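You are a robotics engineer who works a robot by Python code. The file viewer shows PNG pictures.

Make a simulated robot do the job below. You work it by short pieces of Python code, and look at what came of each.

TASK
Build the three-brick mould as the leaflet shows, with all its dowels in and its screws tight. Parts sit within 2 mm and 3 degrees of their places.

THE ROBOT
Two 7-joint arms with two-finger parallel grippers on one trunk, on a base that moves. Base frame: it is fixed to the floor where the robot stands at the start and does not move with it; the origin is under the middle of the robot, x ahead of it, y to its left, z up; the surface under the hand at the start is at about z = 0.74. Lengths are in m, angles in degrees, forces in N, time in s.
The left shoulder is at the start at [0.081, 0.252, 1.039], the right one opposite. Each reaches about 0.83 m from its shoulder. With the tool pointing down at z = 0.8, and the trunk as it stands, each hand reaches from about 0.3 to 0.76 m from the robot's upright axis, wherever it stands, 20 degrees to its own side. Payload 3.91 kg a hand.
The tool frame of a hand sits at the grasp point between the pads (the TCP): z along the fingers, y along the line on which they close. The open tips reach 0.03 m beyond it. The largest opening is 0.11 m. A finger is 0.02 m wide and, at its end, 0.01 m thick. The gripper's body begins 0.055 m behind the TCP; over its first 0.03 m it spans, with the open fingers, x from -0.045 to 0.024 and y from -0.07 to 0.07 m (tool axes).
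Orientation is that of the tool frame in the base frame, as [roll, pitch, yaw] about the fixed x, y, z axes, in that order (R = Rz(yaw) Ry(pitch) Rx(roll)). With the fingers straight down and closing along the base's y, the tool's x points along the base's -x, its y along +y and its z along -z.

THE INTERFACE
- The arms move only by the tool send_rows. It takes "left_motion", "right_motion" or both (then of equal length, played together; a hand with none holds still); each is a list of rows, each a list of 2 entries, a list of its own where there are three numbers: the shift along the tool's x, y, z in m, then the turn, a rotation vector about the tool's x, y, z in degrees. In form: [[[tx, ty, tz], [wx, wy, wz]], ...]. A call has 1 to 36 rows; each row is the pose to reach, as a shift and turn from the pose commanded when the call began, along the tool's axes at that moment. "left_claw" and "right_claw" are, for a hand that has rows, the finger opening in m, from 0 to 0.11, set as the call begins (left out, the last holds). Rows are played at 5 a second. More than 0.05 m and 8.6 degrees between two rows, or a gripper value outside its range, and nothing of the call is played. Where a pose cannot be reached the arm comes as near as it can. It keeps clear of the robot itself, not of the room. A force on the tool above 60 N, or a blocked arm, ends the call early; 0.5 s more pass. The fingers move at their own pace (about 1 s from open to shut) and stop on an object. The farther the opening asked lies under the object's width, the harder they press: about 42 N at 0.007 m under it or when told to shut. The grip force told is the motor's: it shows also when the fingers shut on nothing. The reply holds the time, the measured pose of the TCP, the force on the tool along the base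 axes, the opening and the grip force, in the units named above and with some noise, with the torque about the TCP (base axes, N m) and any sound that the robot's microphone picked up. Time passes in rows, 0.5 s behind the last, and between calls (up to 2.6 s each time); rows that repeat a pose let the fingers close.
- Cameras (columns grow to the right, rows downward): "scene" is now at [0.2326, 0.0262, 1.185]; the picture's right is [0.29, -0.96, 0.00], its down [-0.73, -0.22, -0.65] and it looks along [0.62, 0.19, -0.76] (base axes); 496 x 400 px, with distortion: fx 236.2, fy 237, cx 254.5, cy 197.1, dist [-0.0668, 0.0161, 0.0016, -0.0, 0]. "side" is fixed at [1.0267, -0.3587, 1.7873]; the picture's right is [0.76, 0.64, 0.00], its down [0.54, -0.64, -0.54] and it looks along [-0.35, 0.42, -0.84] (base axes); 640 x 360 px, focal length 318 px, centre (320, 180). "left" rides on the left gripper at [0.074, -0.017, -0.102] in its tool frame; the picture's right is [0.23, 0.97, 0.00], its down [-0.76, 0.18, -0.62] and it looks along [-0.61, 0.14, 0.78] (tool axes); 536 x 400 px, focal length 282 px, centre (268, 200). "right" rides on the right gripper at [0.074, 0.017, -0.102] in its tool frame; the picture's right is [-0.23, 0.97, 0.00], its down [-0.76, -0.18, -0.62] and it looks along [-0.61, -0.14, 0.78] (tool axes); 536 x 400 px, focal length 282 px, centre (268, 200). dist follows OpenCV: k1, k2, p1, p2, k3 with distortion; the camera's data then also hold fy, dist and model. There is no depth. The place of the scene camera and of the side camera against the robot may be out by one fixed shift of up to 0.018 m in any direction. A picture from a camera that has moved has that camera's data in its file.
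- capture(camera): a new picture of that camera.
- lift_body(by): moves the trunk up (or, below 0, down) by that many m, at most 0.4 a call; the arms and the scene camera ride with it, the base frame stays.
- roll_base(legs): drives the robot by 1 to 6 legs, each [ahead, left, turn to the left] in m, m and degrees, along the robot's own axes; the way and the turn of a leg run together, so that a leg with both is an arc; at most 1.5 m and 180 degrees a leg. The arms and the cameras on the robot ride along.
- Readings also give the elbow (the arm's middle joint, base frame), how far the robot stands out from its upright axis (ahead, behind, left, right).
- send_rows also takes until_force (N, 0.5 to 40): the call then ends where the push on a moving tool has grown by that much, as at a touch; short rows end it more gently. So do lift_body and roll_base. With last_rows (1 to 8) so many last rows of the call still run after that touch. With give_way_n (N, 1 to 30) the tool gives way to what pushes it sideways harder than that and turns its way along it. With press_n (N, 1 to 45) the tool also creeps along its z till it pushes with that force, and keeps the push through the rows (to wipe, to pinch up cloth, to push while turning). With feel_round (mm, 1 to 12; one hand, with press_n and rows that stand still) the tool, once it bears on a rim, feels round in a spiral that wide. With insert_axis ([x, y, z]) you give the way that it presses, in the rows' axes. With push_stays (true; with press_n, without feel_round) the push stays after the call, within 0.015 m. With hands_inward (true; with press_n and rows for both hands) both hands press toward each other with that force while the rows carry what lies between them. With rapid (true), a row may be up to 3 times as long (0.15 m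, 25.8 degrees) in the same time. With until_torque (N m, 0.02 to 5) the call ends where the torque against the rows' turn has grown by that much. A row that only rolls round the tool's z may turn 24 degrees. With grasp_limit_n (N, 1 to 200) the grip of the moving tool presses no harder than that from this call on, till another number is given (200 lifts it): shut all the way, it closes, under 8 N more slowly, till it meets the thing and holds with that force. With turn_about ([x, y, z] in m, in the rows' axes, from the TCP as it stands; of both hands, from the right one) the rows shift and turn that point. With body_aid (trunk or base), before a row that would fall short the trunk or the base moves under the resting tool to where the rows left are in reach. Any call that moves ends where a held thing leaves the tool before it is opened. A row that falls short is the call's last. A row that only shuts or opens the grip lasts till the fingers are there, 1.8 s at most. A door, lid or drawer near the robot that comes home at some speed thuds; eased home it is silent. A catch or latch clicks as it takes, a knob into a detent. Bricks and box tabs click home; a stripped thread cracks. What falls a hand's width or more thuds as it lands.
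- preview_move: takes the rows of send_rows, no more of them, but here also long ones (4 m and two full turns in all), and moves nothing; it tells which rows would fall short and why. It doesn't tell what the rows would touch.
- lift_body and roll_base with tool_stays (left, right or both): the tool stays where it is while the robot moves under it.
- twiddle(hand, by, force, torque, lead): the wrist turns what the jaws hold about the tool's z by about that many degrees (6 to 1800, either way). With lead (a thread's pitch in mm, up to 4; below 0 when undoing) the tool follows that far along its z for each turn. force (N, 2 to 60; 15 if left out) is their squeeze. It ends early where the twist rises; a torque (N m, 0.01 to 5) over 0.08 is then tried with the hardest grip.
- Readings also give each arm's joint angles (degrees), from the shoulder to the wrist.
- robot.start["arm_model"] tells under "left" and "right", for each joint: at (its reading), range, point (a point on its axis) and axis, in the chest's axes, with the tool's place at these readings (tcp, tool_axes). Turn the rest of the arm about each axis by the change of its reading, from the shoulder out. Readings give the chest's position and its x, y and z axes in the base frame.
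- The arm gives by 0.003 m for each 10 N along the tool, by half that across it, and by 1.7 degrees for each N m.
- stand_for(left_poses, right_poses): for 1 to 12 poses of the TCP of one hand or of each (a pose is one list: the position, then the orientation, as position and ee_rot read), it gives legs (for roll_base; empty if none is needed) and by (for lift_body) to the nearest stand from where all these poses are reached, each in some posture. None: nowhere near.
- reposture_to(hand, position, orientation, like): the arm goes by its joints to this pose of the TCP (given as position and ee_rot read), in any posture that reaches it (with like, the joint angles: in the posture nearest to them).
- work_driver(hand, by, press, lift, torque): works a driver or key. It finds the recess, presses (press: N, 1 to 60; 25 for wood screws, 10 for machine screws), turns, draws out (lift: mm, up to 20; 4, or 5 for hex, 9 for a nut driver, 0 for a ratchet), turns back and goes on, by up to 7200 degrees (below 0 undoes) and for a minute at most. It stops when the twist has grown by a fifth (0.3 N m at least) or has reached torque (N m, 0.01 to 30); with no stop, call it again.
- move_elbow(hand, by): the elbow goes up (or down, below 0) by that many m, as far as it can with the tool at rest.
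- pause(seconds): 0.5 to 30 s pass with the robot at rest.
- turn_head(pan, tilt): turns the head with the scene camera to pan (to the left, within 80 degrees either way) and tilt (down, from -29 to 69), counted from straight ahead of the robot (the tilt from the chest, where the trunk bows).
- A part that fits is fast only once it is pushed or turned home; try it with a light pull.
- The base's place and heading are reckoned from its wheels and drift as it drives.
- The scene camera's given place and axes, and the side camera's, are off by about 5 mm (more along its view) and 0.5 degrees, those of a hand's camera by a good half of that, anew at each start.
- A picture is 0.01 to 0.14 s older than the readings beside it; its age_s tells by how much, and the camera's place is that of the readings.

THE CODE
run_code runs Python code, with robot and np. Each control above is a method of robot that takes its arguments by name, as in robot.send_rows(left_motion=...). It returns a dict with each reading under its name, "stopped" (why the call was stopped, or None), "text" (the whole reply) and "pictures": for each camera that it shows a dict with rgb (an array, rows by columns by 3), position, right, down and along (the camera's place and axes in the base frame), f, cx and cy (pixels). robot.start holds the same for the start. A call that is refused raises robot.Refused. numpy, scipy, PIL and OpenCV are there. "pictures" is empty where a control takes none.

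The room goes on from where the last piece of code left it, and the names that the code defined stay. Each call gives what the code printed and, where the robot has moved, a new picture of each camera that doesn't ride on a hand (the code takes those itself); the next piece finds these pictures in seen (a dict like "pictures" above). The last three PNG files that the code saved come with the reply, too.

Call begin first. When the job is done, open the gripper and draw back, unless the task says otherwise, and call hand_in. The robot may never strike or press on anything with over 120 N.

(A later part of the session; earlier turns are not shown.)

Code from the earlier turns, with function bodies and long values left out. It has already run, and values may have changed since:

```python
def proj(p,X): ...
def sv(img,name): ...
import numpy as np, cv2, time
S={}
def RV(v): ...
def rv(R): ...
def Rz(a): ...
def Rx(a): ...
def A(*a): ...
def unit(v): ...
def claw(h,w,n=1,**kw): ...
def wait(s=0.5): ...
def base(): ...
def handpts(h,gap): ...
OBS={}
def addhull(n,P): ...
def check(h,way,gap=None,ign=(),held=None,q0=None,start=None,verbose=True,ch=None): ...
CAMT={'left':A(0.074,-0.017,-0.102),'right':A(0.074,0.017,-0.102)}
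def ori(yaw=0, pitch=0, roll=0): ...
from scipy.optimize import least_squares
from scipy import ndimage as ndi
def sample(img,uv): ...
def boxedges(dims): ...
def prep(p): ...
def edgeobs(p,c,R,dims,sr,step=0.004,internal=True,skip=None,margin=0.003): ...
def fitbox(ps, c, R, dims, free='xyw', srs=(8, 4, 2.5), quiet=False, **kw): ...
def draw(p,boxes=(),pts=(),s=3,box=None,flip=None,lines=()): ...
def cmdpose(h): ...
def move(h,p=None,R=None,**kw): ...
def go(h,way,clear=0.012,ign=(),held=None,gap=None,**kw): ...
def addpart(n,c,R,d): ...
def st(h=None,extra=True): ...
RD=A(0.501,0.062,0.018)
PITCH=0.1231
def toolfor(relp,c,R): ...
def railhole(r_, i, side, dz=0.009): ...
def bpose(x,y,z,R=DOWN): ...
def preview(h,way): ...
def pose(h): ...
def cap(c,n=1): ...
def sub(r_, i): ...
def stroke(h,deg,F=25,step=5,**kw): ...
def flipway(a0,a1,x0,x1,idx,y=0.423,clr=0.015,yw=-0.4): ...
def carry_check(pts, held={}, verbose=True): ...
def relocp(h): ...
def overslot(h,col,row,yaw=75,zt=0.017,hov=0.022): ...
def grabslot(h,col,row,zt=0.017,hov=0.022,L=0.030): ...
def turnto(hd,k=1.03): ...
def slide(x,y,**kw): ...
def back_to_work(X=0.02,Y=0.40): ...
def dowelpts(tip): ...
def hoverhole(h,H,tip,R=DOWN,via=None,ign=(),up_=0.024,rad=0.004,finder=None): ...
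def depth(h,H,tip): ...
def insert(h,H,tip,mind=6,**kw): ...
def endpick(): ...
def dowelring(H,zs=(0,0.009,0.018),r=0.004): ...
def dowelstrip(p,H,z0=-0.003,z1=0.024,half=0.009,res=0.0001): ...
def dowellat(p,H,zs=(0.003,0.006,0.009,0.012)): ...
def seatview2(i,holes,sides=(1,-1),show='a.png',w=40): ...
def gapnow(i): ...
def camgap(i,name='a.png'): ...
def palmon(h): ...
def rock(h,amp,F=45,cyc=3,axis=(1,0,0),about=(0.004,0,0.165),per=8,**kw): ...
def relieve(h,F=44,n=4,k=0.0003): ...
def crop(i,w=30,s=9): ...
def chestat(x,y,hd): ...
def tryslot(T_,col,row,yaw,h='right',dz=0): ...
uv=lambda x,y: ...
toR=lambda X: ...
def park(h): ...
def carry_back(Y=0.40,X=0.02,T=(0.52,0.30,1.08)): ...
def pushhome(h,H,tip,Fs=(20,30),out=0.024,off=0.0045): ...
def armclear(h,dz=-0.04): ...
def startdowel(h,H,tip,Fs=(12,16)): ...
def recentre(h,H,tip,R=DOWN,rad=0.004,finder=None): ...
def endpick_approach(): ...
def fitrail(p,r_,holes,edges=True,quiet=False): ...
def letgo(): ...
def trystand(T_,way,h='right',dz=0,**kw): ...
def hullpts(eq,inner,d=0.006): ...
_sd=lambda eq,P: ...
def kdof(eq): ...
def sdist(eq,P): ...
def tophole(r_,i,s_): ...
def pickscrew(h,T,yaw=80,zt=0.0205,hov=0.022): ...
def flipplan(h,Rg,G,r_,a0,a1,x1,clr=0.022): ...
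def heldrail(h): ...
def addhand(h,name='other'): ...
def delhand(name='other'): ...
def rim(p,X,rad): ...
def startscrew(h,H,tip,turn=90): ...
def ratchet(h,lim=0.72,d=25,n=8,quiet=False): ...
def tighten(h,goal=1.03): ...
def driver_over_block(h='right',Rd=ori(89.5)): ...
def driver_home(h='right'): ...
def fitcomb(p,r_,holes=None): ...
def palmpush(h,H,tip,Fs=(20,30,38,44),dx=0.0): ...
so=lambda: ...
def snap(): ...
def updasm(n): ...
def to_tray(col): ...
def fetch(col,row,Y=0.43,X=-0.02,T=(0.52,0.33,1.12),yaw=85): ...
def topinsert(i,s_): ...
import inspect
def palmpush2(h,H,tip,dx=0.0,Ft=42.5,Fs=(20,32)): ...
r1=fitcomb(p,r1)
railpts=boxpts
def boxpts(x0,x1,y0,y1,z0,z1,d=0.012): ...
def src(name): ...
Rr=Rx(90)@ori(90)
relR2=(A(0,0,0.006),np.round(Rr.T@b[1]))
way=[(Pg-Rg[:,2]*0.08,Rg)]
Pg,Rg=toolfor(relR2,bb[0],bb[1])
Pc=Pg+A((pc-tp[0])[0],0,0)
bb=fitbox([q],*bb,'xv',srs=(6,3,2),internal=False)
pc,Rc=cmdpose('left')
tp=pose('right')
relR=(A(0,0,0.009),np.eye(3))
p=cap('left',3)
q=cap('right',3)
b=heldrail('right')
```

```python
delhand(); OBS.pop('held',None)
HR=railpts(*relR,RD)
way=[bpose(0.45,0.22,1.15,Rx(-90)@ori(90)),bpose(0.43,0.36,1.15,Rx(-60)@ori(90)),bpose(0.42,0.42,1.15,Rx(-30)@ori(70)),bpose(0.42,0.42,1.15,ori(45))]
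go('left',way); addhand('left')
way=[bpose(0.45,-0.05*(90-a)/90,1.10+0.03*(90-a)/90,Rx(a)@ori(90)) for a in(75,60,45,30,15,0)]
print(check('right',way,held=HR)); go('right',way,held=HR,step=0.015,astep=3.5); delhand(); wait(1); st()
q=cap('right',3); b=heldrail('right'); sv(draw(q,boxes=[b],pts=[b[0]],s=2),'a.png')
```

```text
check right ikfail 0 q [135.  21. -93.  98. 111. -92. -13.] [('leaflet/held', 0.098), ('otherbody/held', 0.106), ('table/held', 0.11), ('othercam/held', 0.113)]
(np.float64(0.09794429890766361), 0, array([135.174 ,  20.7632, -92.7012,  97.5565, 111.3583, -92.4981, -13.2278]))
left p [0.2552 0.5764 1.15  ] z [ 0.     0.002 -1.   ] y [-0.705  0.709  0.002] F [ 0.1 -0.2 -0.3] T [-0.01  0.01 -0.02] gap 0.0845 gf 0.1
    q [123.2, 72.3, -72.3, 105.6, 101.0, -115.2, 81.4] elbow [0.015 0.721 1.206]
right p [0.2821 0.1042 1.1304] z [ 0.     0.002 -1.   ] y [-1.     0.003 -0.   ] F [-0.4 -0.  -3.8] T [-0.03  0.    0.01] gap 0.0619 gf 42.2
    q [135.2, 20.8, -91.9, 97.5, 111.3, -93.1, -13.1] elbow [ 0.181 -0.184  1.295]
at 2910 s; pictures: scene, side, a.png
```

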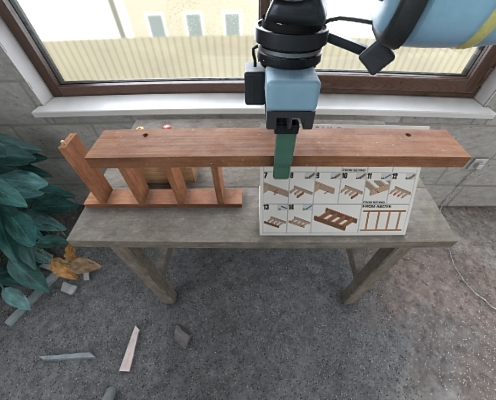

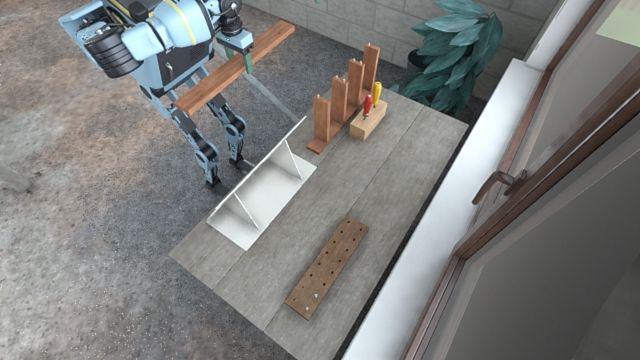

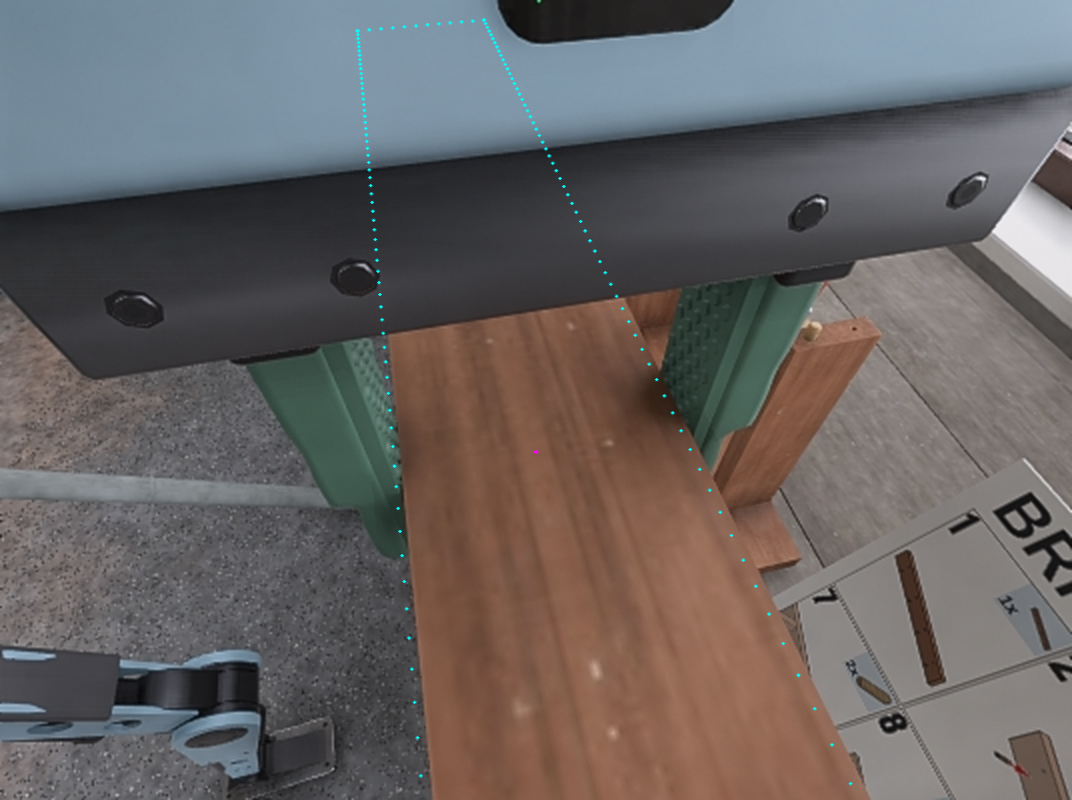

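```python
assert carry_check([(-0.17,0.43,0),(-0.03,0.43,0)],held={'right':HR})>0.04
slide(-0.17,0.43); turnto(0); slide(-0.03,0.43); print(base())
addhand('right'); addpart('held',*heldrail('right'))
go('left',[(A(0.50,0.78,1.15),ori(20)),(A(0.62,0.66,1.13),ori(0))],clear=0.02)
p=relocp('left'); print(base()); r1=fitcomb(p,r1); updasm(4)
sv(draw(p,boxes=[r1]+[sub(r1,i) for i in range(4)]+[heldrail('right')],s=2),'a.png')
```

```text
carry [(('right', 'leaflet'), 0.09), (('right', 'p1'), 0.112), (('right', 'p2'), 0.112), (('right', 'p3'), 0.118)]
[-0.0252  0.4337 -0.5735]
  coarse z 27.2 ang 0.00 [ 1.  2. -0.]
  loc left n 44 inl 42 med 0.09 d [-0.55 -0.5   1.72 -0.   -0.01  0.25]
  drift [ 1.5 -1.3  0.3]
[-0.0236  0.4324 -0.3205]
  comb: no holes
at 2918 s; pictures: scene, side, a.png
```

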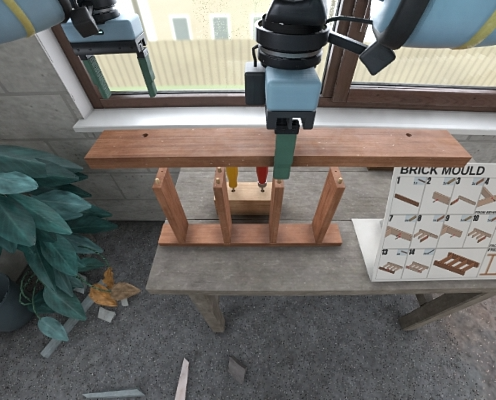

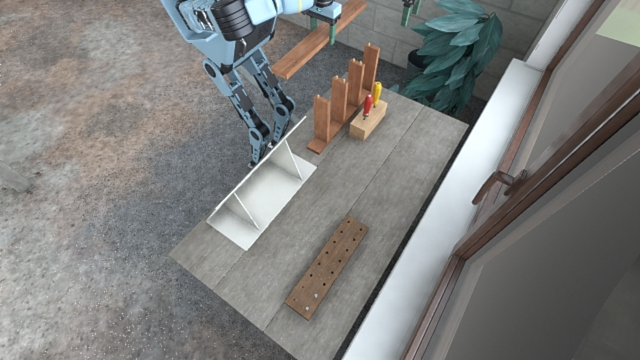

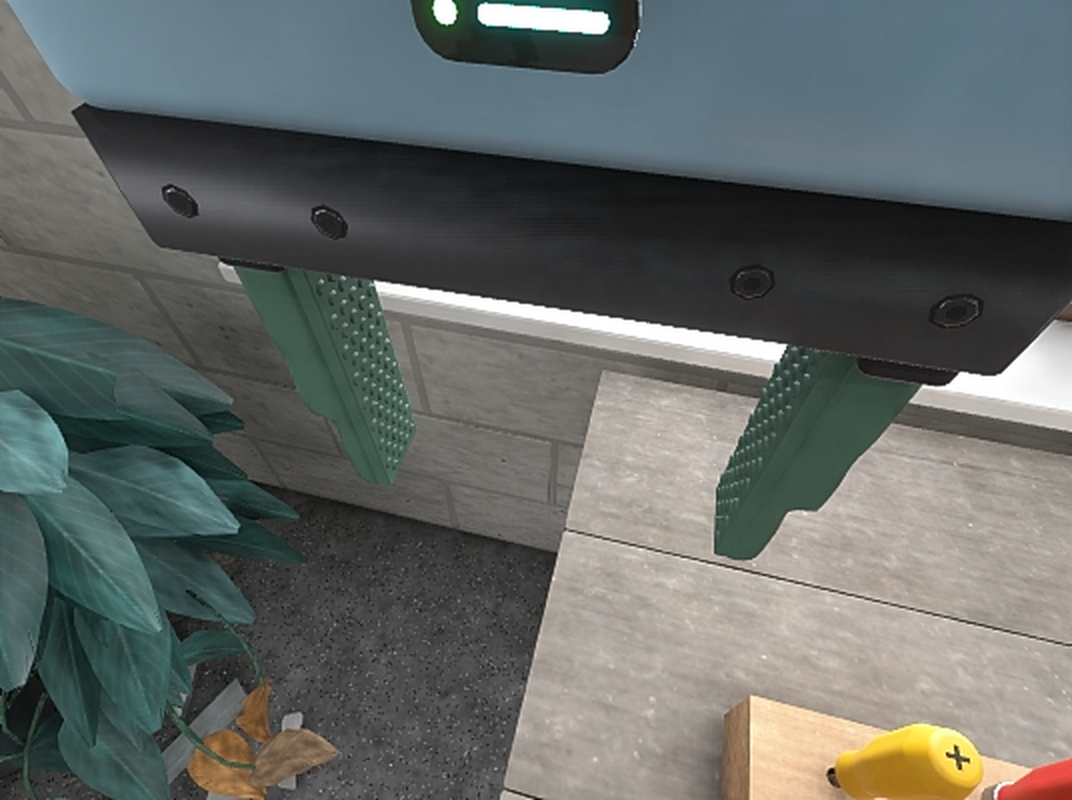

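```python
def obspose(h,C,T,roll,ang=18):
    # camera at C looking at T; roll=0: camera above the hand
    s=1 if h=='left' else -1
    d=unit([-np.sin(np.radians(ang)),0.12*s,np.cos(np.radians(ang))]); L=unit(np.array(T)-np.array(C))
    up_=unit(A(0,0,1)-L*L[2]); up_=RV(L*roll)@up_
    a=unit(A(1,0,0)-d*d[0]); M=np.stack([a,np.cross(d,a),d],1); N=np.stack([up_,np.cross(L,up_),L],1); R=N@M.T
    return np.array(C)-R@CAMT[h],R
delhand(); OBS.pop('held',None)
Cr=A(r1[0][0],r1[0][1],0.9776+0.009); Rr2=r1[1]@Rx(180)@Rz(180)
Rt=ori(90); Pt=Cr+A(0,0,0.013+0.009)
for k,P in handpts('right',0.062).items(): addhull('other'+k,P@Rt.T+Pt)
addpart('held',Cr+A(0,0,0.013),r1[1],RD)
for name,C,T in[('B',(0.42,0.80,0.97),(0.49,0.55,0.985)),('B2',(0.51,0.84,0.96),(0.51,0.61,0.985)),('A',(0.30,0.60,0.965),(0.49,0.57,0.985)),('A2',(0.33,0.70,0.93),(0.49,0.58,0.985))]:
    for roll in(0,45,90,135,180,-135,-90,-45):
        P,R=obspose('left',C,T,roll)
        way=[(A(0.45,0.80,1.13),ori(20)),(A(P[0]-0.03,max(P[1],0.76),1.08),R),(P,R)]
        d,f,q=check('left',way,gap=0.10,verbose=False)
        if f==0: print(name,roll,P.round(3),'clear %.3f'%d,q.round(0))
```

```text
B 0 [0.449 0.68  0.938] clear 0.014 [ 27.  38. -12.  92. 154. -59.  77.]
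B 45 [0.477 0.689 0.947] clear 0.001 [ 43.  38. -21.  75. 154. -78.  35.]
B 90 [0.49  0.694 0.973] clear 0.013 [ 59.  45. -37.  70. 156. -84.  -7.]
B 135 [0.481 0.693 1.001] clear 0.004 [ 74.  58. -59.  82. 159. -73. -49.]
B 180 [0.456 0.687 1.016] clear -0.006 [ 96.  72. -87. 101. 163. -51. -93.]
B -90 [0.415 0.673 0.981] clear 0.037 [ 62.  81. -69. 122.  30.  21. -54.]
B -45 [0.424 0.674 0.953] clear 0.022 [ 15.  48. -11. 111. 154. -35. 122.]
B2 0 [0.506 0.715 0.935] clear 0.023 [ 51.  35. -23.  59. 155. -88.  81.]
B2 135 [0.54  0.722 0.997] clear 0.018 [  91.   35.  -69.   31.  158. -112.  -58.]
B2 180 [0.514 0.724 1.012] clear 0.017 [ 90.  54. -72.  66. 157. -85. -95.]
B2 -135 [0.486 0.723 1.003] clear 0.017 [  85.   68.  -75.   88.  163.  -61. -141.]
B2 -45 [0.48  0.717 0.949] clear 0.019 [ 38.  46. -20.  83. 155. -65. 128.]
A 90 [0.425 0.619 0.973] clear 0.012 [ 100.   58. -129.  128.  110.   71.   38.]
A 135 [0.421 0.612 1.002] clear 0.016 [ 122.   57. -141.  140.  -46.  -67.  168.]
A2 0 [0.429 0.621 0.925] clear 0.012 [ 10.   7.  -3. 105. 153. -38.  44.]
at 2918 s; pictures: none, as the robot has not moved
```

```python
delhand(); OBS.pop('held',None)
addhand('right'); addpart('held',*heldrail('right'))
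PB,RB=obspose('left',(0.42,0.83,0.965),(0.49,0.55,0.985),-45,ang=15)
way=[(A(0.50,0.80,1.13),ori(10)),(A(0.43,0.82,1.10),ori(20)),(A(PB[0]-0.02,0.78,1.02),RB),(PB,RB)]
print(check('left',way,gap=0.10)); print(preview('left',way))
go('left',way,claw=0.10); st('left')
delhand(); OBS.pop('held',None); addhand('left')
way=[(A(Pt[0],Pt[1],1.11),Rt),(Pt+A(0,0,0.025),Rt)]
print(check('right',way,held=HR)); go('right',way,held=HR,step=0.012,hold=2); delhand(); st('right')
p=cap('left',3); sv(draw(p,boxes=[r1]+[sub(r1,i) for i in range(4)]+[heldrail('right')],s=3),'a.png')
```

```text
check left ikfail 0 q [ 14.  51.  -8. 107. 156. -44. 122.] [('held/body', 0.063), ('piece/fing', 0.066), ('held/fing', 0.072), ('held/arm', 0.074)]
(np.float64(0.06290625359614677), 0, array([ 14.0158,  51.2709,  -8.0533, 106.6887, 155.9599, -44.0268, 121.5571]))
every row is in reach
left p [0.4155 0.7048 0.9449] z [ 0.491 -0.856  0.163] y [-0.644 -0.23   0.73 ] F [-0.6  0.  -0.5] T [-0.01 -0.02 -0.01] gap 0.0996 gf 0.1
    q [13.0, 42.0, 0.5, 106.2, 141.6, -49.7, 132.9] elbow [0.013 0.905 0.925]
  check right ikfail 0 q [124.   8. -98.  75. 102. -87. -25.] [('piece/held', 0.027), ('p1/held', 0.027), ('p2/held', 0.027), ('p3/held', 0.027)]
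(np.float64(0.026999999999999913), 0, array([124.2965,   8.2882, -98.0745,  74.6843, 102.4321, -86.8442, -24.981 ]))
right p [0.5117 0.4264 1.0321] z [-0.  0. -1.] y [-1.     0.004  0.   ] F [-0.2  0.  -3.8] T [0.02 0.01 0.02] gap 0.0619 gf 42.7
    q [124.7, 8.1, -97.9, 74.6, 102.5, -87.0, -24.7] elbow [0.357 0.161 1.233]
at 2931 s; pictures: scene, side, a.png
```

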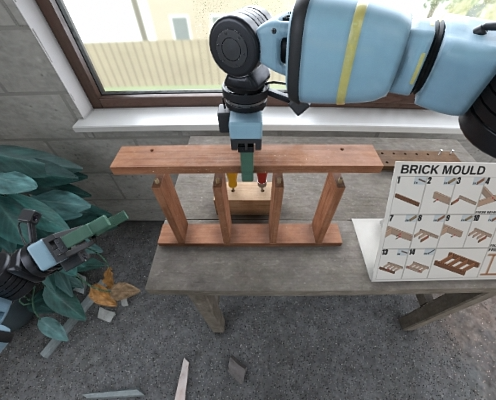

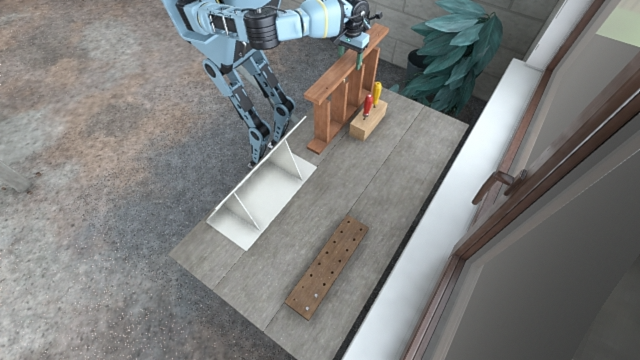

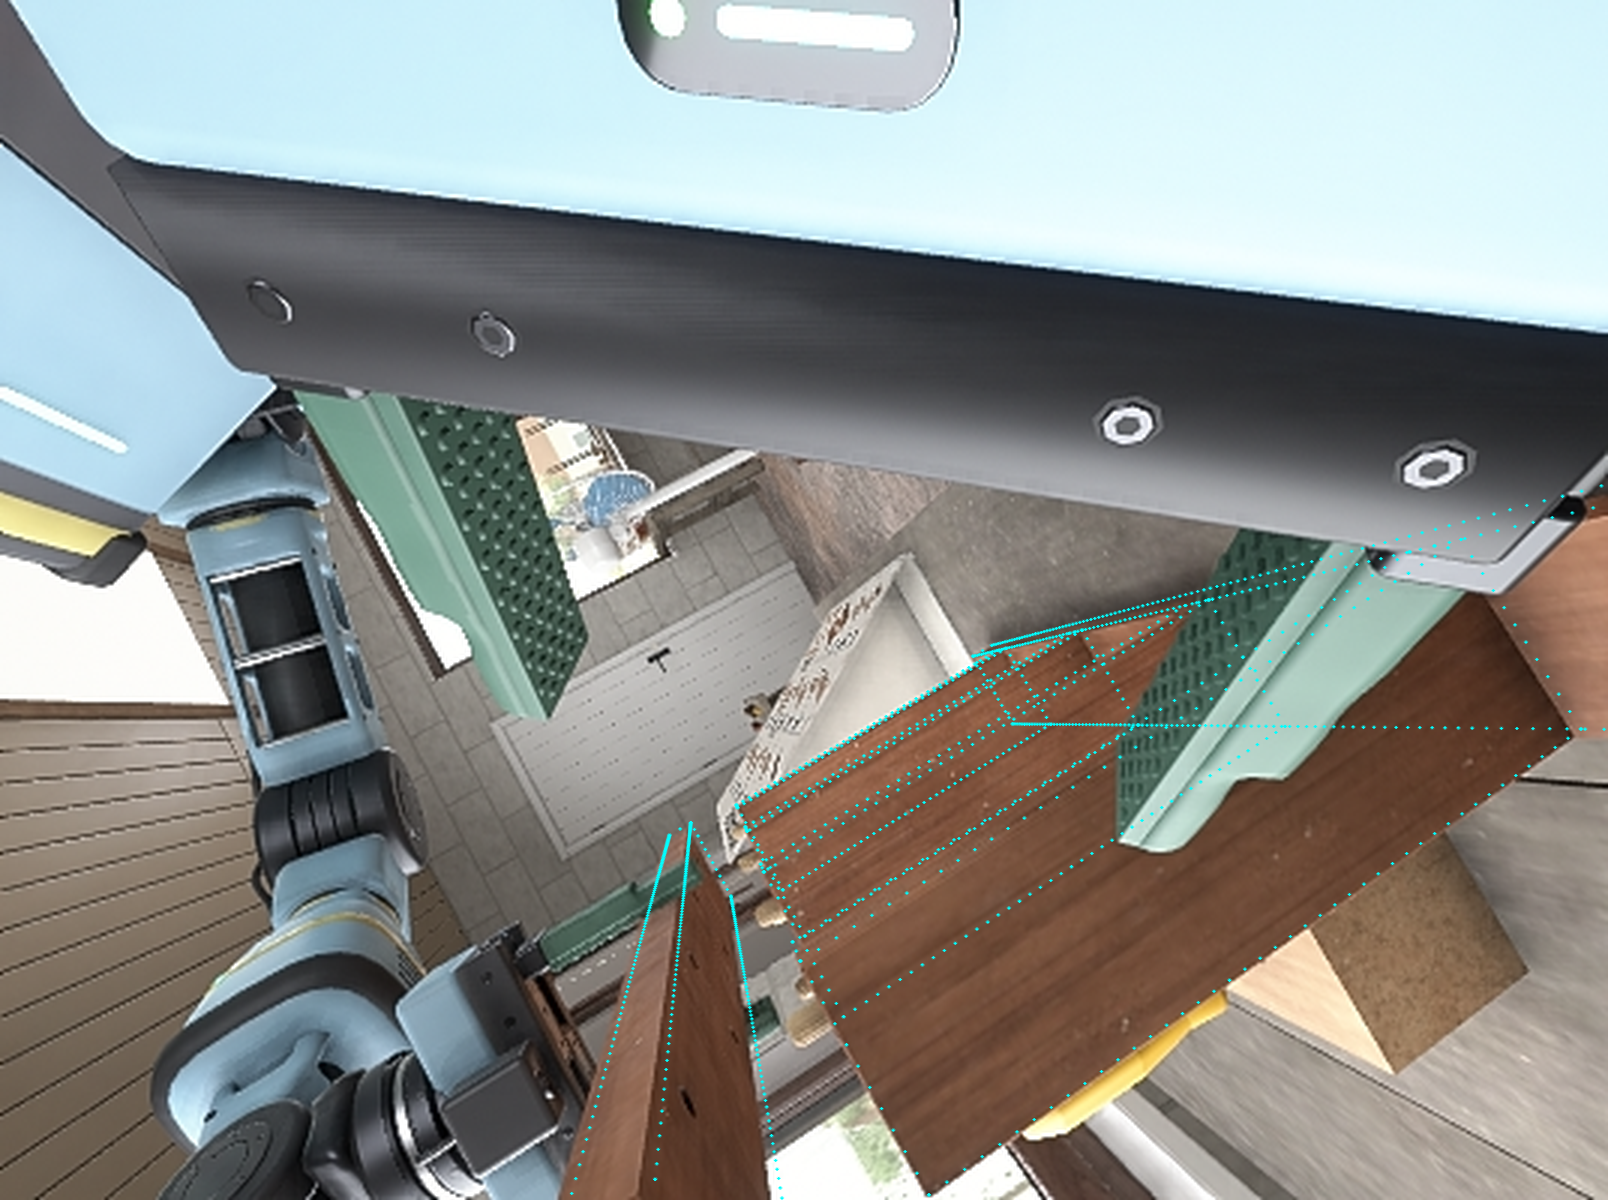

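```python
print(src('prep')); print(src('sample')); print(src('proj')); print(src('upright')); print(src('ray')); print(src('woodness'))
def occl(o,X,box,eps=0.0008):
    c,R,d=box; a=R.T@(o-c); D=(X-o)@R; h=np.array(d)/2-eps
    with np.errstate(divide='ignore',invalid='ignore'):
        t1=(-h-a)/D; t2=(h-a)/D
    lo=np.minimum(t1,t2).max(1); hi=np.maximum(t1,t2).min(1)
    return (lo<hi)&(lo<1-1e-4)&(hi>0)
def camadj(p,x,piv):
    q=dict(p); Rr=RV(x[3:6]); q['position']=p['position']+x[:3]/1000; C=Rr@p['C']; q['C']=C; q['right'],q['down'],q['along']=C[:,0],C[:,1],C[:,2]; return q
def edges2(p,box,others,sr,step=0.003,margin=0.003,zmin=None):
    prep(p); c,R,dims=box; h=np.array(dims)/2; oc=R.T@(p['position']-c); out=[]
    for ei,(p0,p1,n1,n2) in enumerate(boxedges(dims)):
        mid=(p0+p1)/2*h; f1,f2=(oc-mid)@n1,(oc-mid)@n2
        if max(f1,f2)<0.002: continue
        Ln=np.linalg.norm((p1-p0)*h); n=max(4,int(Ln/step)); t=np.linspace(margin/Ln,1-margin/Ln,n)
        U=p0+(p1-p0)*t[:,None]; X=c+(U*h)@R.T; k=(X-p['position'])@p['along']>0.05
        if zmin is not None: k&=X[:,2]>zmin
        for ob in others: k&=~occl(p['position'],X,ob,-0.0015)
        if k.sum()<2: continue
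        U,X=U[k],X[k]; uv=proj(p,X); tg=proj(p,X+R@unit(p1-p0)*0.001)-uv; sp=np.linalg.norm(tg,axis=1); tg/=sp[:,None]+1e-12; nr=np.c_[-tg[:,1],tg[:,0]]
        # the next edge of each seen face must not be too near
        ok=np.ones(len(U),bool)
        for f_,na,nb in((f1,n1,n2),(f2,n2,n1)):
            if f_>0: w=np.abs(((proj(p,X-R@(nb*np.abs(nb)@np.diag(2*h)))-uv)*nr).sum(1)); ok&=w>3
        s=np.arange(-sr-1.5,sr+1.51,0.5); G=uv[:,None]+nr[:,None]*s[None,:,None]
        ok&=sample(p['mask'],G).min(1)>0.99
        Im=sum(sample(p['im'],G+tg[:,None]*o) for o in(-1,0,1))/3
        g=np.linalg.norm(Im[:,2:]-Im[:,:-2],axis=2); gn=g/(Im[:,1:-1].mean(2)+40)
        wt=np.clip(sp*step*1000/2,0,1)**0.5
        for i in np.where(ok)[0]:
            sc=np.minimum(gn[i,1:-1],0.25+0.1*gn[i,1:-1])*np.exp(-0.5*(s[2:-2]/(sr*0.9))**2); pk=(g[i,1:-1]>=g[i,:-2])&(g[i,1:-1]>=g[i,2:]); sc=sc*pk; j=int(sc.argmax())
            if sc[j]<0.05: continue
            j+=1; a,b,cc=g[i,j-1],g[i,j],g[i,j+1]
            out.append((U[i],uv[i]+nr[i]*(s[j+1]+0.25*(a-cc)/(a-2*b+cc-1e-9)),nr[i],wt[i]*(1 if min(f1,f2)<0 else 0.7)))
    return [np.array(z) for z in zip(*out)] if out else None
def combboxes(): return [r1]+[sub(r1,i) for i in range(4)]
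def joint(ps,rail,srs=(6,4,2.5,1.5,1.5),prior=(4,4,4,1,1,1),xs=None,camsd=(2,2,2,0.4,0.4,0.4),extra=()):
    CB=combboxes(); n=len(ps); y=np.zeros(6+6*n)
    if xs is not None: y[6:]=np.ravel(xs)
    RB_=lambda y:(rail[0]+y[:3]/1000,RV(y[3:6])@rail[1],RD)
    for sr in srs:
        O=[]
        for k,p in enumerate(ps):
            prep(p); q=camadj(p,y[6+6*k:12+6*k],None); B=[RB_(y)]+CB
            for j,b in enumerate(B):
                e=edges2(q,b,[o for i,o in enumerate(B) if i!=j]+list(extra),sr*(0.6 if p['cam']=='scene' and sr>2 else 1))
                if e: O.append((k,j,*e))
        def f(y):
            qs=[camadj(p,y[6+6*k:12+6*k],None) for k,p in enumerate(ps)]; B=[RB_(y)]+CB
            return np.concatenate([((proj(qs[k],B[j][0]+(U*B[j][2]/2)@B[j][1].T)-uv)*nr).sum(1)*w for k,j,U,uv,nr,w in O]+[y[:6]/np.array(prior)*0.5,y[6:]/np.tile(camsd,n)*0.5])
        s=least_squares(f,y,loss='cauchy',f_scale=max(0.35,sr/5)); y=s.x
    sd=np.sqrt(np.diag(np.linalg.pinv(s.jac.T@s.jac)))*0.6; b=RB_(y)
    print('  joint: n',[(k,j,len(U)) for k,j,U,*_ in O],'med %.2f'%np.median(np.abs(s.fun)),'\n   dy',y.round(2),'\n   sd',sd[:6].round(2))
    return b,[camadj(p,y[6+6*k:12+6*k],None) for k,p in enumerate(ps)],y[6:]
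def railerr(b,quiet=False):
    # holes of the held rail (its +z is the inner face) minus the dowel feet
    E=[]
    for i,s_ in[(0,1),(1,1),(1,-1),(2,1),(2,-1),(3,1)]:
        T=tophole(r1,i,s_); l=b[1].T@(T-b[0]); hl=A(np.sign(l[0])*abs(1.5-i)*PITCH,np.sign(l[1])*0.016,0.009); E.append(b[0]+b[1]@hl-T)
    E=np.array(E)*1000
    if not quiet: print('   hole-dowel 0:',E[0].round(1),' 3:',E[5].round(1),' roll %.2f'%np.degrees((E[2,2]-E[1,2])/32))
    return E
def vview(p,T,f=900,w=900,h=600):
    L=unit(np.array(T)-p['position']); r_=unit(np.cross(L,A(0,0,1))); d_=np.cross(L,r_)
    uu,vv=np.meshgrid(np.arange(w)-w/2,np.arange(h)-h/2); D=L+uu[...,None]*r_/f+vv[...,None]*d_/f
    m=proj(p,p['position']+D.reshape(-1,3)*0.3).reshape(h,w,2).astype(np.float32)
    im=cv2.remap(p['rgb'],m[...,0],m[...,1],cv2.INTER_CUBIC)
    return dict(cam='virt',rgb=im,position=p['position'],right=r_,down=d_,along=L,C=np.stack([r_,d_,L],1),f=f,cx=w/2,cy=h/2)
def drawv(p,T,boxes,f=1400,w=1100,h=800,pts=(),gamma=0.75):
    v=vview(p,T,f,w,h); im=(255*(v['rgb']/255.)**gamma).astype(np.uint8); P=[]
    for j,(c,R,d) in enumerate(boxes):
        hh=np.array(d)/2
        for p0,p1,n1,n2 in boxedges(d):
            X=c+((p0+(p1-p0)*np.linspace(0,1,max(3,int(np.linalg.norm((p1-p0)*hh)/0.004)))[:,None])*hh)@R.T; k=(X-v['position'])@v['along']>0.04
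            for ob in boxes: k&=~occl(v['position'],X,ob,0.0003)
            P+=[(x,(0,255,255)) for x in X[k]]
    P+=[(np.array(x),(255,0,255)) for x in pts]
    for X,col in P:
        l=v['C'].T@(X-v['position']); u=np.array([l[0]/l[2]*f+w/2,l[1]/l[2]*f+h/2])
        if l[2]>0.02 and np.abs(u).max()<5000: cv2.circle(im,tuple((u*16).round().astype(int).tolist()),20 if col[0] else 14,col,-1,cv2.LINE_AA,4)
    return im
addhand('right'); addpart('held',*heldrail('right'))
PB,RB=obspose('left',(0.42,0.84,0.955),(0.49,0.55,0.985),-45,ang=24); go('left',[(PB,RB)],hold=2)
p=cap('left',4); b0=heldrail('right'); railerr(b0)
b,qs,xs=joint([p],b0); railerr(b)
sv(drawv(qs[0],A(0.5,0.58,0.97),[b]+combboxes(),f=1300),'a.png')
```

```text
code17: def prep(p):
    if 'w' not in p:
        im=p['rgb'].astype(np.float32); p['w']=woodness(cv2.GaussianBlur(im,(0,0),0.6)); p['im']=cv2.GaussianBlur(im,(0,0),0.6); p['mask']=handmask(p).astype(np.float32)
    return p

code14: def sample(img,uv):
    uv=np.asarray(uv,np.float32); sh=uv.shape[:-1]; uv=uv.reshape(-1,2)
    if img.ndim==2: return ndi.map_coordinates(img,[uv[:,1],uv[:,0]],order=1,mode='constant').reshape(sh)
    return np.stack([sample(img[...,c],uv) for c in range(img.shape[2])],-1).reshape(sh+(img.shape[2],))

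code2: def proj(p,X):
    X=np.atleast_2d(np.array(X,float))-np.array(p['position'])
    x=X@np.array(p['right']);y=X@np.array(p['down']);z=X@np.array(p['along'])
    x=x/z;y=y/z
    if 'dist' in p and p['dist'] is not None:
        k1,k2,p1,p2,k3=p['dist']; r2=x*x+y*y; rad=1+k1*r2+k2*r2*r2+k3*r2**3
        x,y=x*rad+2*p1*x*y+p2*(r2+2*x*x), y*rad+p1*(r2+2*y*y)+2*p2*x*y
    return np.stack([x*p['f']+p['cx'],y*p.get('fy',p['f'])+p['cy']],1)

code93: def upright(h):
    p,R=pose(h); w=np.degrees(np.cross(R[:,2],[0,0,-1.])); 
    if np.linalg.norm(w)<0.8: return
    wt=R.T@w; rows=[[[0,0,0],(wt*k/3).tolist()] for k in(1,2,3)]+[[[0,0,0],wt.tolist()]]
    r=call('send_rows',**{h+'_motion':rows},turn_about=DTIP.tolist()); CMD[h]=None; st(h,False)

code2: def ray(p,u,v):
    fy=p.get('fy',p['f'])
    if 'dist' in p and p['dist'] is not None:
        K=np.array([[p['f'],0,p['cx']],[0,fy,p['cy']],[0,0,1.]])
        x,y=cv2.undistortPoints(np.array([[[u,v]]],float),K,np.array(p['dist'],float))[0,0]
    else:
        x=(u-p['cx'])/p['f']; y=(v-p['cy'])/fy
    d=x*np.array(p['right'])+y*np.array(p['down'])+np.array(p['along'])
    return np.array(p['position']),d/np.linalg.norm(d)

code14: def woodness(rgb):
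    im=rgb.astype(np.float32); return (im[...,0]-im[...,2])/(im.sum(-1)+30)

   hole-dowel 0: [ 0.6  0.4 36.6]  3: [-0.2  0.4 36.6]  roll 0.00
  joint: n [(0, 0, 409), (0, 2, 155), (0, 3, 13), (0, 4, 10), (0, 5, 9)] med 0.06 
   dy [-1.89  5.1   2.49 -0.07  0.09  0.27 -2.16  5.03 -0.74  0.02 -0.18 -0.08] 
   sd [1.29 1.1  0.43 0.13 0.24 0.36]
   hole-dowel 0: [-2.1  5.5 38.9]  3: [-1.2  5.5 39.3]  roll -0.09
at 2932 s; pictures: scene, side, a.png
```

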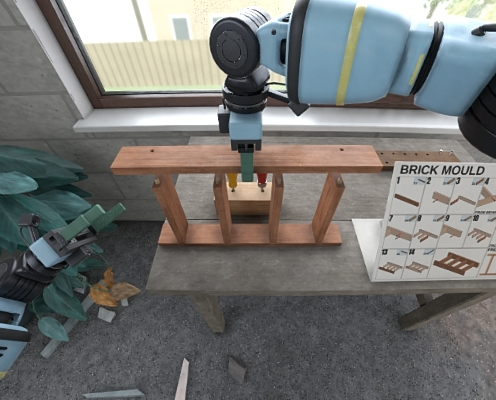

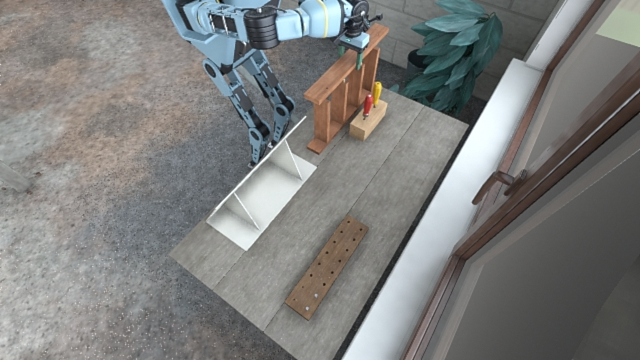

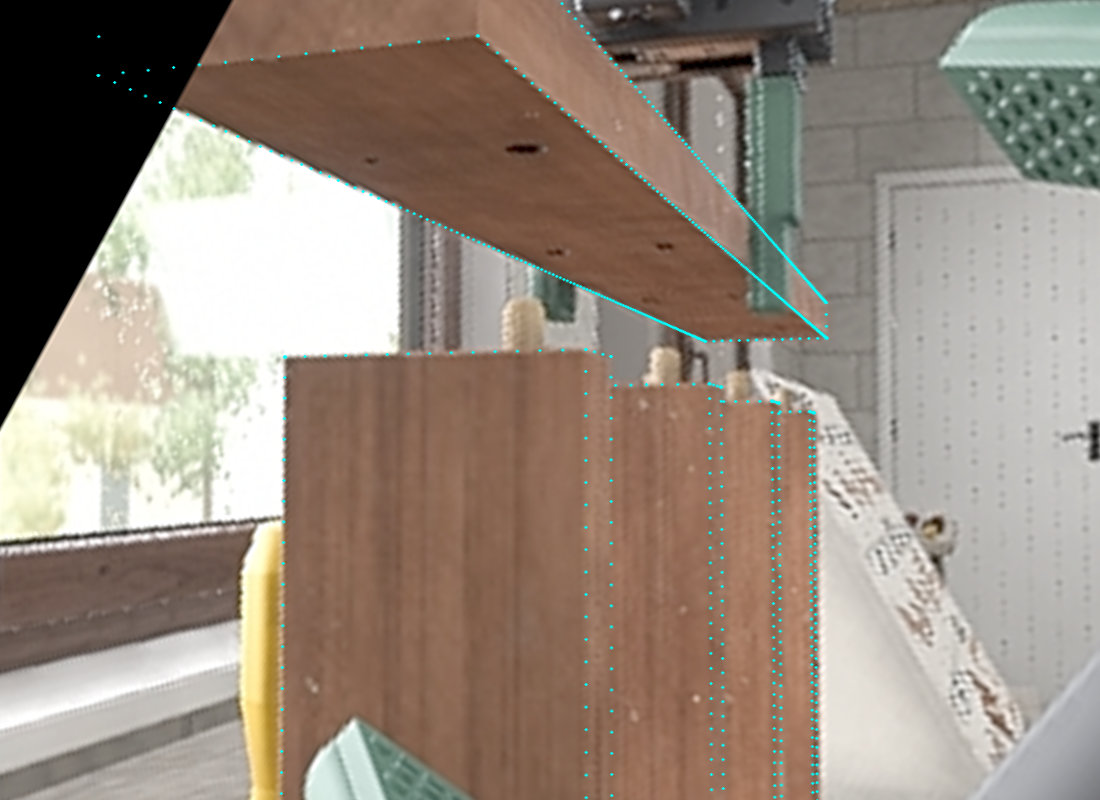

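```python
pB=p; delhand(); addhand('right'); addpart('held',*heldrail('right'))
for C,T in[((0.30,0.64,0.94),(0.495,0.51,1.0)),((0.31,0.68,0.95),(0.495,0.53,1.0)),((0.28,0.62,0.95),(0.495,0.50,1.0))]:
    for roll in(0,20,-20,-40):
        P,R=obspose('left',C,T,roll,ang=18)
        way=[(A(0.37,0.70,0.94),RB),(P,R)]
        d,f,q=check('left',way,gap=0.11,verbose=False)
        print(C,roll,P.round(3),'clear %.3f'%d,f,q.round(0),preview('left',way)[:70] if f==0 else '')
```

```text
(0.3, 0.64, 0.94) 0 [0.403 0.566 0.933] clear 0.020 0 [  4. -17.   4. 111. 123. -46.  57.] left hand would fall short: row 4 (row 4: the arm would meet the robot
(0.3, 0.64, 0.94) 20 [0.411 0.578 0.933] clear 0.017 0 [  8. -14.   8. 108. 122. -52.  43.] left hand would fall short: row 4 (row 4: the arm would meet the robot
(0.3, 0.64, 0.94) -20 [0.395 0.556 0.936] clear 0.026 0 [ -0. -18.  -1. 115. 124. -36.  73.] left hand would fall short: row 3 (row 3: the arm would meet the robot
(0.3, 0.64, 0.94) -40 [0.388 0.548 0.944] clear 0.036 0 [ -4. -15.  -7. 121. 122. -24.  92.] left hand would fall short: row 3 (row 3: the arm would meet the robot
(0.31, 0.68, 0.95) 0 [0.406 0.597 0.937] clear 0.015 0 [  6.  -8.   5. 113. 123. -44.  67.] every row is in reach
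(0.31, 0.68, 0.95) 20 [0.414 0.608 0.938] clear 0.018 0 [ 10.  -6.   9. 109. 122. -53.  52.] every row is in reach
(0.31, 0.68, 0.95) -20 [0.397 0.588 0.941] clear 0.022 0 [  1.  -7.   0. 118. 123. -33.  85.] every row is in reach
(0.31, 0.68, 0.95) -40 [0.389 0.58  0.948] clear 0.034 0 [ -2.  -1.  -7. 125. 122. -18. 105.] every row is in reach
(0.28, 0.62, 0.95) 0 [0.388 0.555 0.936] clear 0.035 0 [ -1. -20.   2. 115. 120. -42.  54.] left hand would fall short: row 4 (row 4: the arm would meet the robot
(0.28, 0.62, 0.95) 20 [0.395 0.567 0.937] clear 0.030 0 [  3. -17.   5. 113. 119. -47.  41.] left hand would fall short: row 4 (row 4: the arm would meet the robot
(0.28, 0.62, 0.95) -20 [0.381 0.544 0.94 ] clear 0.041 0 [ -5. -22.  -3. 119. 120. -33.  70.] left hand would fall short: row 3 (row 3: the arm would meet the robot
(0.28, 0.62, 0.95) -40 [0.375 0.535 0.948] clear 0.046 0 [ -8. -20. -10. 124. 118. -22.  88.] left hand would fall short: row 3 (row 3: the arm would meet the robot
at 2932 s; pictures: scene, side
```

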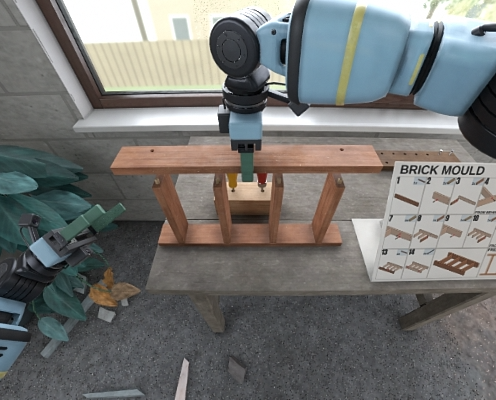

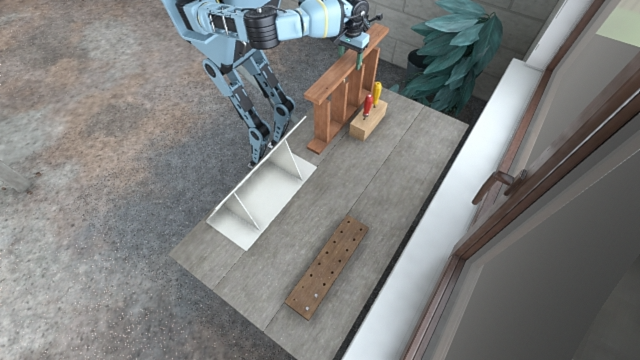

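```python
PA,RA=obspose('left',(0.305,0.68,0.945),(0.495,0.53,1.0),-10,ang=20)
way=[(A(0.37,0.70,0.94),RB),(PA,RA)]
print(check('left',way,gap=0.11)); go('left',way,claw=0.11,gap=0.11,hold=2); st('left')
p=cap('left',4); pA=p
b,qs,xs=joint([pA,pB],b0); railerr(b)
sv(drawv(qs[0],A(0.495,0.53,0.98),[b]+combboxes(),f=900,w=1400,h=700),'a.png')
```

```text
check left ikfail 0 q [  3. -11.   5. 114. 126. -42.  73.] [('piece/fing', 0.02), ('table/arm', 0.044), ('held/fing', 0.064), ('piece/body', 0.071)]
(np.float64(0.020419778142187317), 0, array([  3.333 , -10.5726,   4.5323, 114.2257, 125.5646, -42.2061,  72.5113]))
left p [0.3975 0.5951 0.9393] z [ 0.774 -0.376  0.509] y [-0.546 -0.803  0.238] F [-0.2 -0.2  0.2] T [ 0.   -0.01 -0.01] gap 0.1096 gf 0.0
    q [2.9, -5.5, 1.3, 114.6, 132.3, -38.1, 68.0] elbow [-0.058  0.654  0.851]
  joint: n [(0, 0, 354), (0, 2, 74), (0, 3, 96), (0, 4, 86), (1, 0, 408), (1, 2, 154), (1, 3, 13), (1, 4, 10), (1, 5, 9)] med 0.09 
   dy [-0.43  3.84  2.87 -0.01  0.29  0.59 -4.26 -0.32 -1.5   0.15  0.19  0.46 -3.47  4.16 -0.32  0.06 -0.17  0.26] 
   sd [0.46 0.89 0.2  0.06 0.16 0.09]
   hole-dowel 0: [-1.7  4.1 39.5]  3: [ 1.2  4.1 39.6]  roll -0.29
at 2935 s; pictures: scene, side, a.png
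```

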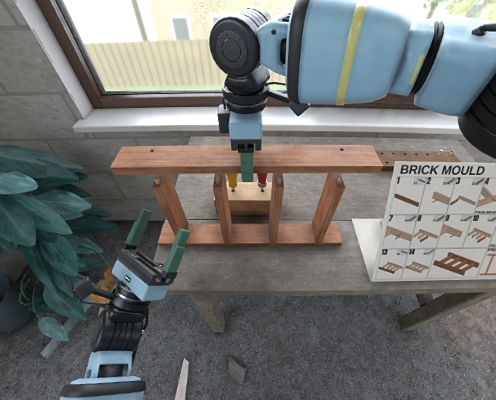

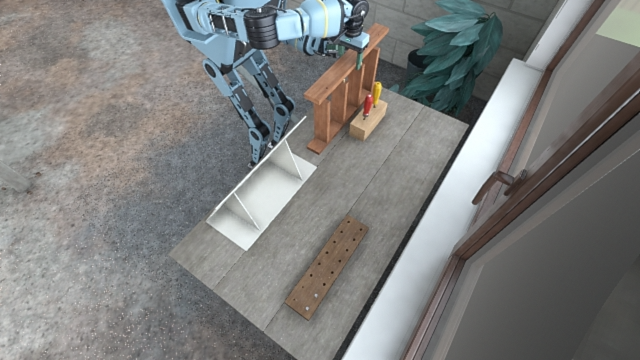

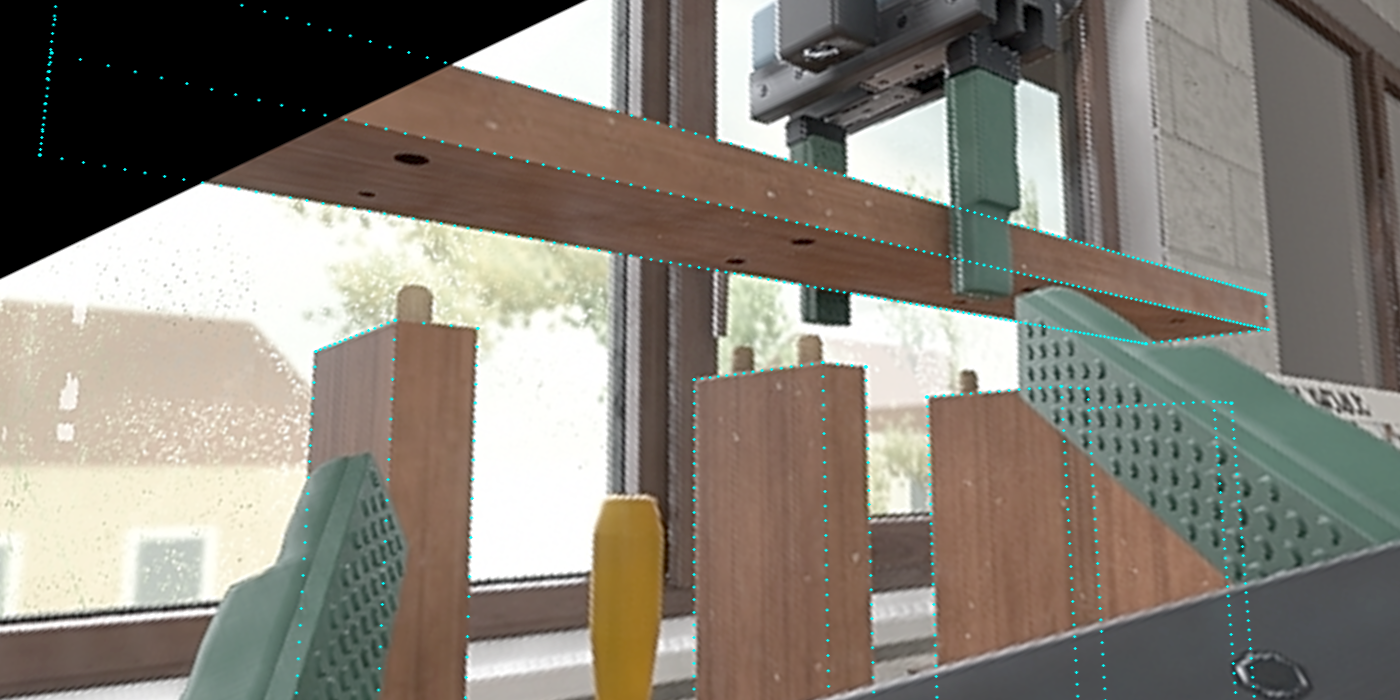

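```python
ALLD=[(0,1),(1,1),(1,-1),(2,1),(2,-1),(3,1)]
def bear(q,b,which=ALLD,show=None,res=0.0002):
    # q: adjusted camera; returns sideways offsets hole - dowel
    E=railerr(b,True)/1000; out=[]; ims=[]
    for (i,s_),e in zip(ALLD,E):
        if (i,s_) not in which: continue
        T=tophole(r1,i,s_); Hh=T+e; L=T-q['position']; dist=np.linalg.norm(L[:2]); L=unit(A(L[0],L[1],0)); n=A(L[1],-L[0],0); px=dist/282
        s=np.arange(-0.012,0.01201,res); z=np.arange(0.052,-0.004,-res)
        G=T+s[None,:,None]*n+z[:,None,None]*A(0,0,1); uv=proj(q,G.reshape(-1,3)).reshape(len(z),len(s),2).astype(np.float32)
        im=cv2.remap(q['rgb'],uv[...,0],uv[...,1],cv2.INTER_CUBIC).astype(np.float32); mk=cv2.remap(prep(q)['mask'],uv[...,0],uv[...,1],cv2.INTER_NEAREST)
        # hole
        d=Hh-q['position']; Hp=q['position']+d*(dist/(d@L)); sh,zh=(Hp-T)@n,Hp[2]-T[2]
        el=abs(d[2])/np.hypot(*d[:2]); hz=0.004*el+px*1.2
        g=im.mean(2); zz=(np.abs(z-zh)<hz); ss=np.abs(s-sh)<0.0085
        pr=g[zz].mean(0); bgm=ss&(np.abs(s-sh)>0.0055); co=np.polyfit(s[bgm],pr[bgm],1); w=np.clip(np.polyval(co,s)-pr,0,None)*ss; w=np.clip(w-0.25*w.max(),0,None)
        shm=(w*s).sum()/(w.sum()+1e-9); qh=w.max()/pr[bgm].mean()
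        # dowel
        zz=(z>0.0052)&(z<0.008); pr=im[zz].mean(0); gr=np.linalg.norm(np.gradient(pr,axis=0),axis=1); k=int(round(0.0039/res))
        sc=np.zeros(len(s)); sc[k:-k]=np.sqrt(ndi.maximum_filter1d(gr,3)[:-2*k]*ndi.maximum_filter1d(gr,3)[2*k:]); sc*=np.abs(s)<0.003; j=sc.argmax(); ed=[]
        for sg in(-1,1):
            m=np.abs(s-(s[j]+sg*0.0039))<max(0.0012,px*1.2); ww=gr[m]**3; ed.append((ww*s[m]).sum()/ww.sum())
        sdm=np.mean(ed); ok=mk[np.abs(z-zh)<0.001][:,ss].min()>0 and mk[zz][:,np.abs(s)<0.006].min()>0 and qh>0.04
        print('   ',(i,s_),'az %.0f'%np.degrees(np.arctan2(L[0],-L[1])),'hole %.2f (model %.2f) q %.2f dowel %.2f w %.1f  off %.2f'%(shm*1000,sh*1000,qh,sdm*1000,(ed[1]-ed[0])*1000,(shm-sdm)*1000),'' if ok else 'X')
        if ok: out.append((T,n,(shm-sdm)*1000,px*1000))
        o=cv2.resize((255*(im.clip(0,255)/255)**0.75).astype(np.uint8),None,fx=2,fy=2)
        for sv_,zv in[(shm,zh+0.003),(shm,zh-0.003),(ed[0],0.0065),(ed[1],0.0065),(sdm,0.012)]: cv2.circle(o,(int((sv_+0.012)/res*2+1),int((0.052-zv)/res*2)),2,(255,0,255),-1)
        ims.append(o)
    if show: sv(np.hstack(ims),show)
    return out
def solveb(O,prior=3.0):
    c=r1[0]; M=[];y=[]
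    for T,n,o,px in O:
        w=1/(0.1+0.2*px); r_=(T-c)*1000; M.append(w*A(n[0],n[1],np.radians(1)*(-r_[1]*n[0]+r_[0]*n[1]))); y.append(w*o)
    M=np.array(M); y=np.array(y); N=M.T@M+np.diag([1/prior**2,1/prior**2,1]); x=np.linalg.solve(N,M.T@y)
    print('   rail - comb: dx %.2f dy %.2f yaw %.3f'%tuple(x),'sd',np.sqrt(np.diag(np.linalg.inv(N))).round(2),'res',(y-M@x).round(1)); return x
claw('left',0.0,2); pA=cap('left',4)
b,qs,xs=joint([pA,pB],b,xs=xs,srs=(3,2,1.5)); railerr(b)
O=bear(qs[0],b,show='a.png'); solveb(O); O2=bear(qs[1],b,which=[(0,1),(1,1),(2,1)],show='b.png'); solveb(O+O2)
```

```text
joint: n [(0, 0, 427), (0, 2, 121), (0, 3, 21), (0, 4, 89), (0, 5, 53), (1, 0, 407), (1, 2, 154), (1, 3, 13), (1, 4, 9), (1, 5, 9)] med 0.08 
   dy [-0.63  0.17 -0.29  0.03 -0.1  -0.18 -2.85  0.18 -1.06  0.22  0.21  0.18 -2.7   4.39 -0.32  0.08 -0.16  0.08] 
   sd [0.42 0.86 0.18 0.05 0.16 0.07]
   hole-dowel 0: [-1.8  4.3 39.3]  3: [ 0.   4.3 39.2]  roll -0.19
    (0, 1) az 71 hole -1.48 (model -3.55) q 0.38 dowel 0.28 w 7.7  off -1.76 
    (1, 1) az 46 hole -1.08 (model -2.32) q 0.23 dowel 0.57 w 7.5  off -1.64 
    (1, -1) az 50 hole -1.33 (model -2.72) q 0.24 dowel 0.73 w 7.1  off -2.06 X
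    (2, 1) az 32 hole -2.25 (model -1.84) q 0.21 dowel 0.55 w 7.2  off -2.80 X
    (2, -1) az 36 hole -1.49 (model -2.20) q 0.13 dowel 0.49 w 7.1  off -1.98 X
    (3, 1) az 24 hole -1.45 (model -1.82) q 0.12 dowel 0.15 w 8.1  off -1.59 
   rail - comb: dx 0.73 dy 1.70 yaw 0.074 sd [0.76 0.67 0.2 ] res [-0.1  0.  -0. ]
    (0, 1) az 19 hole 0.02 (model 0.28) q 0.29 dowel 0.06 w 7.9  off -0.04 X
    (1, 1) az 13 hole 0.30 (model 0.19) q 0.20 dowel 0.40 w 8.1  off -0.10 
    (2, 1) az 9 hole 1.20 (model -0.16) q 0.14 dowel 2.54 w 8.7  off -1.34 X
   rail - comb: dx 0.02 dy 2.28 yaw 0.237 sd [0.34 0.36 0.13] res [ 0.3 -0.7  0.1  0.4]
at 2937 s; pictures: scene, side, a.png, b.png
```

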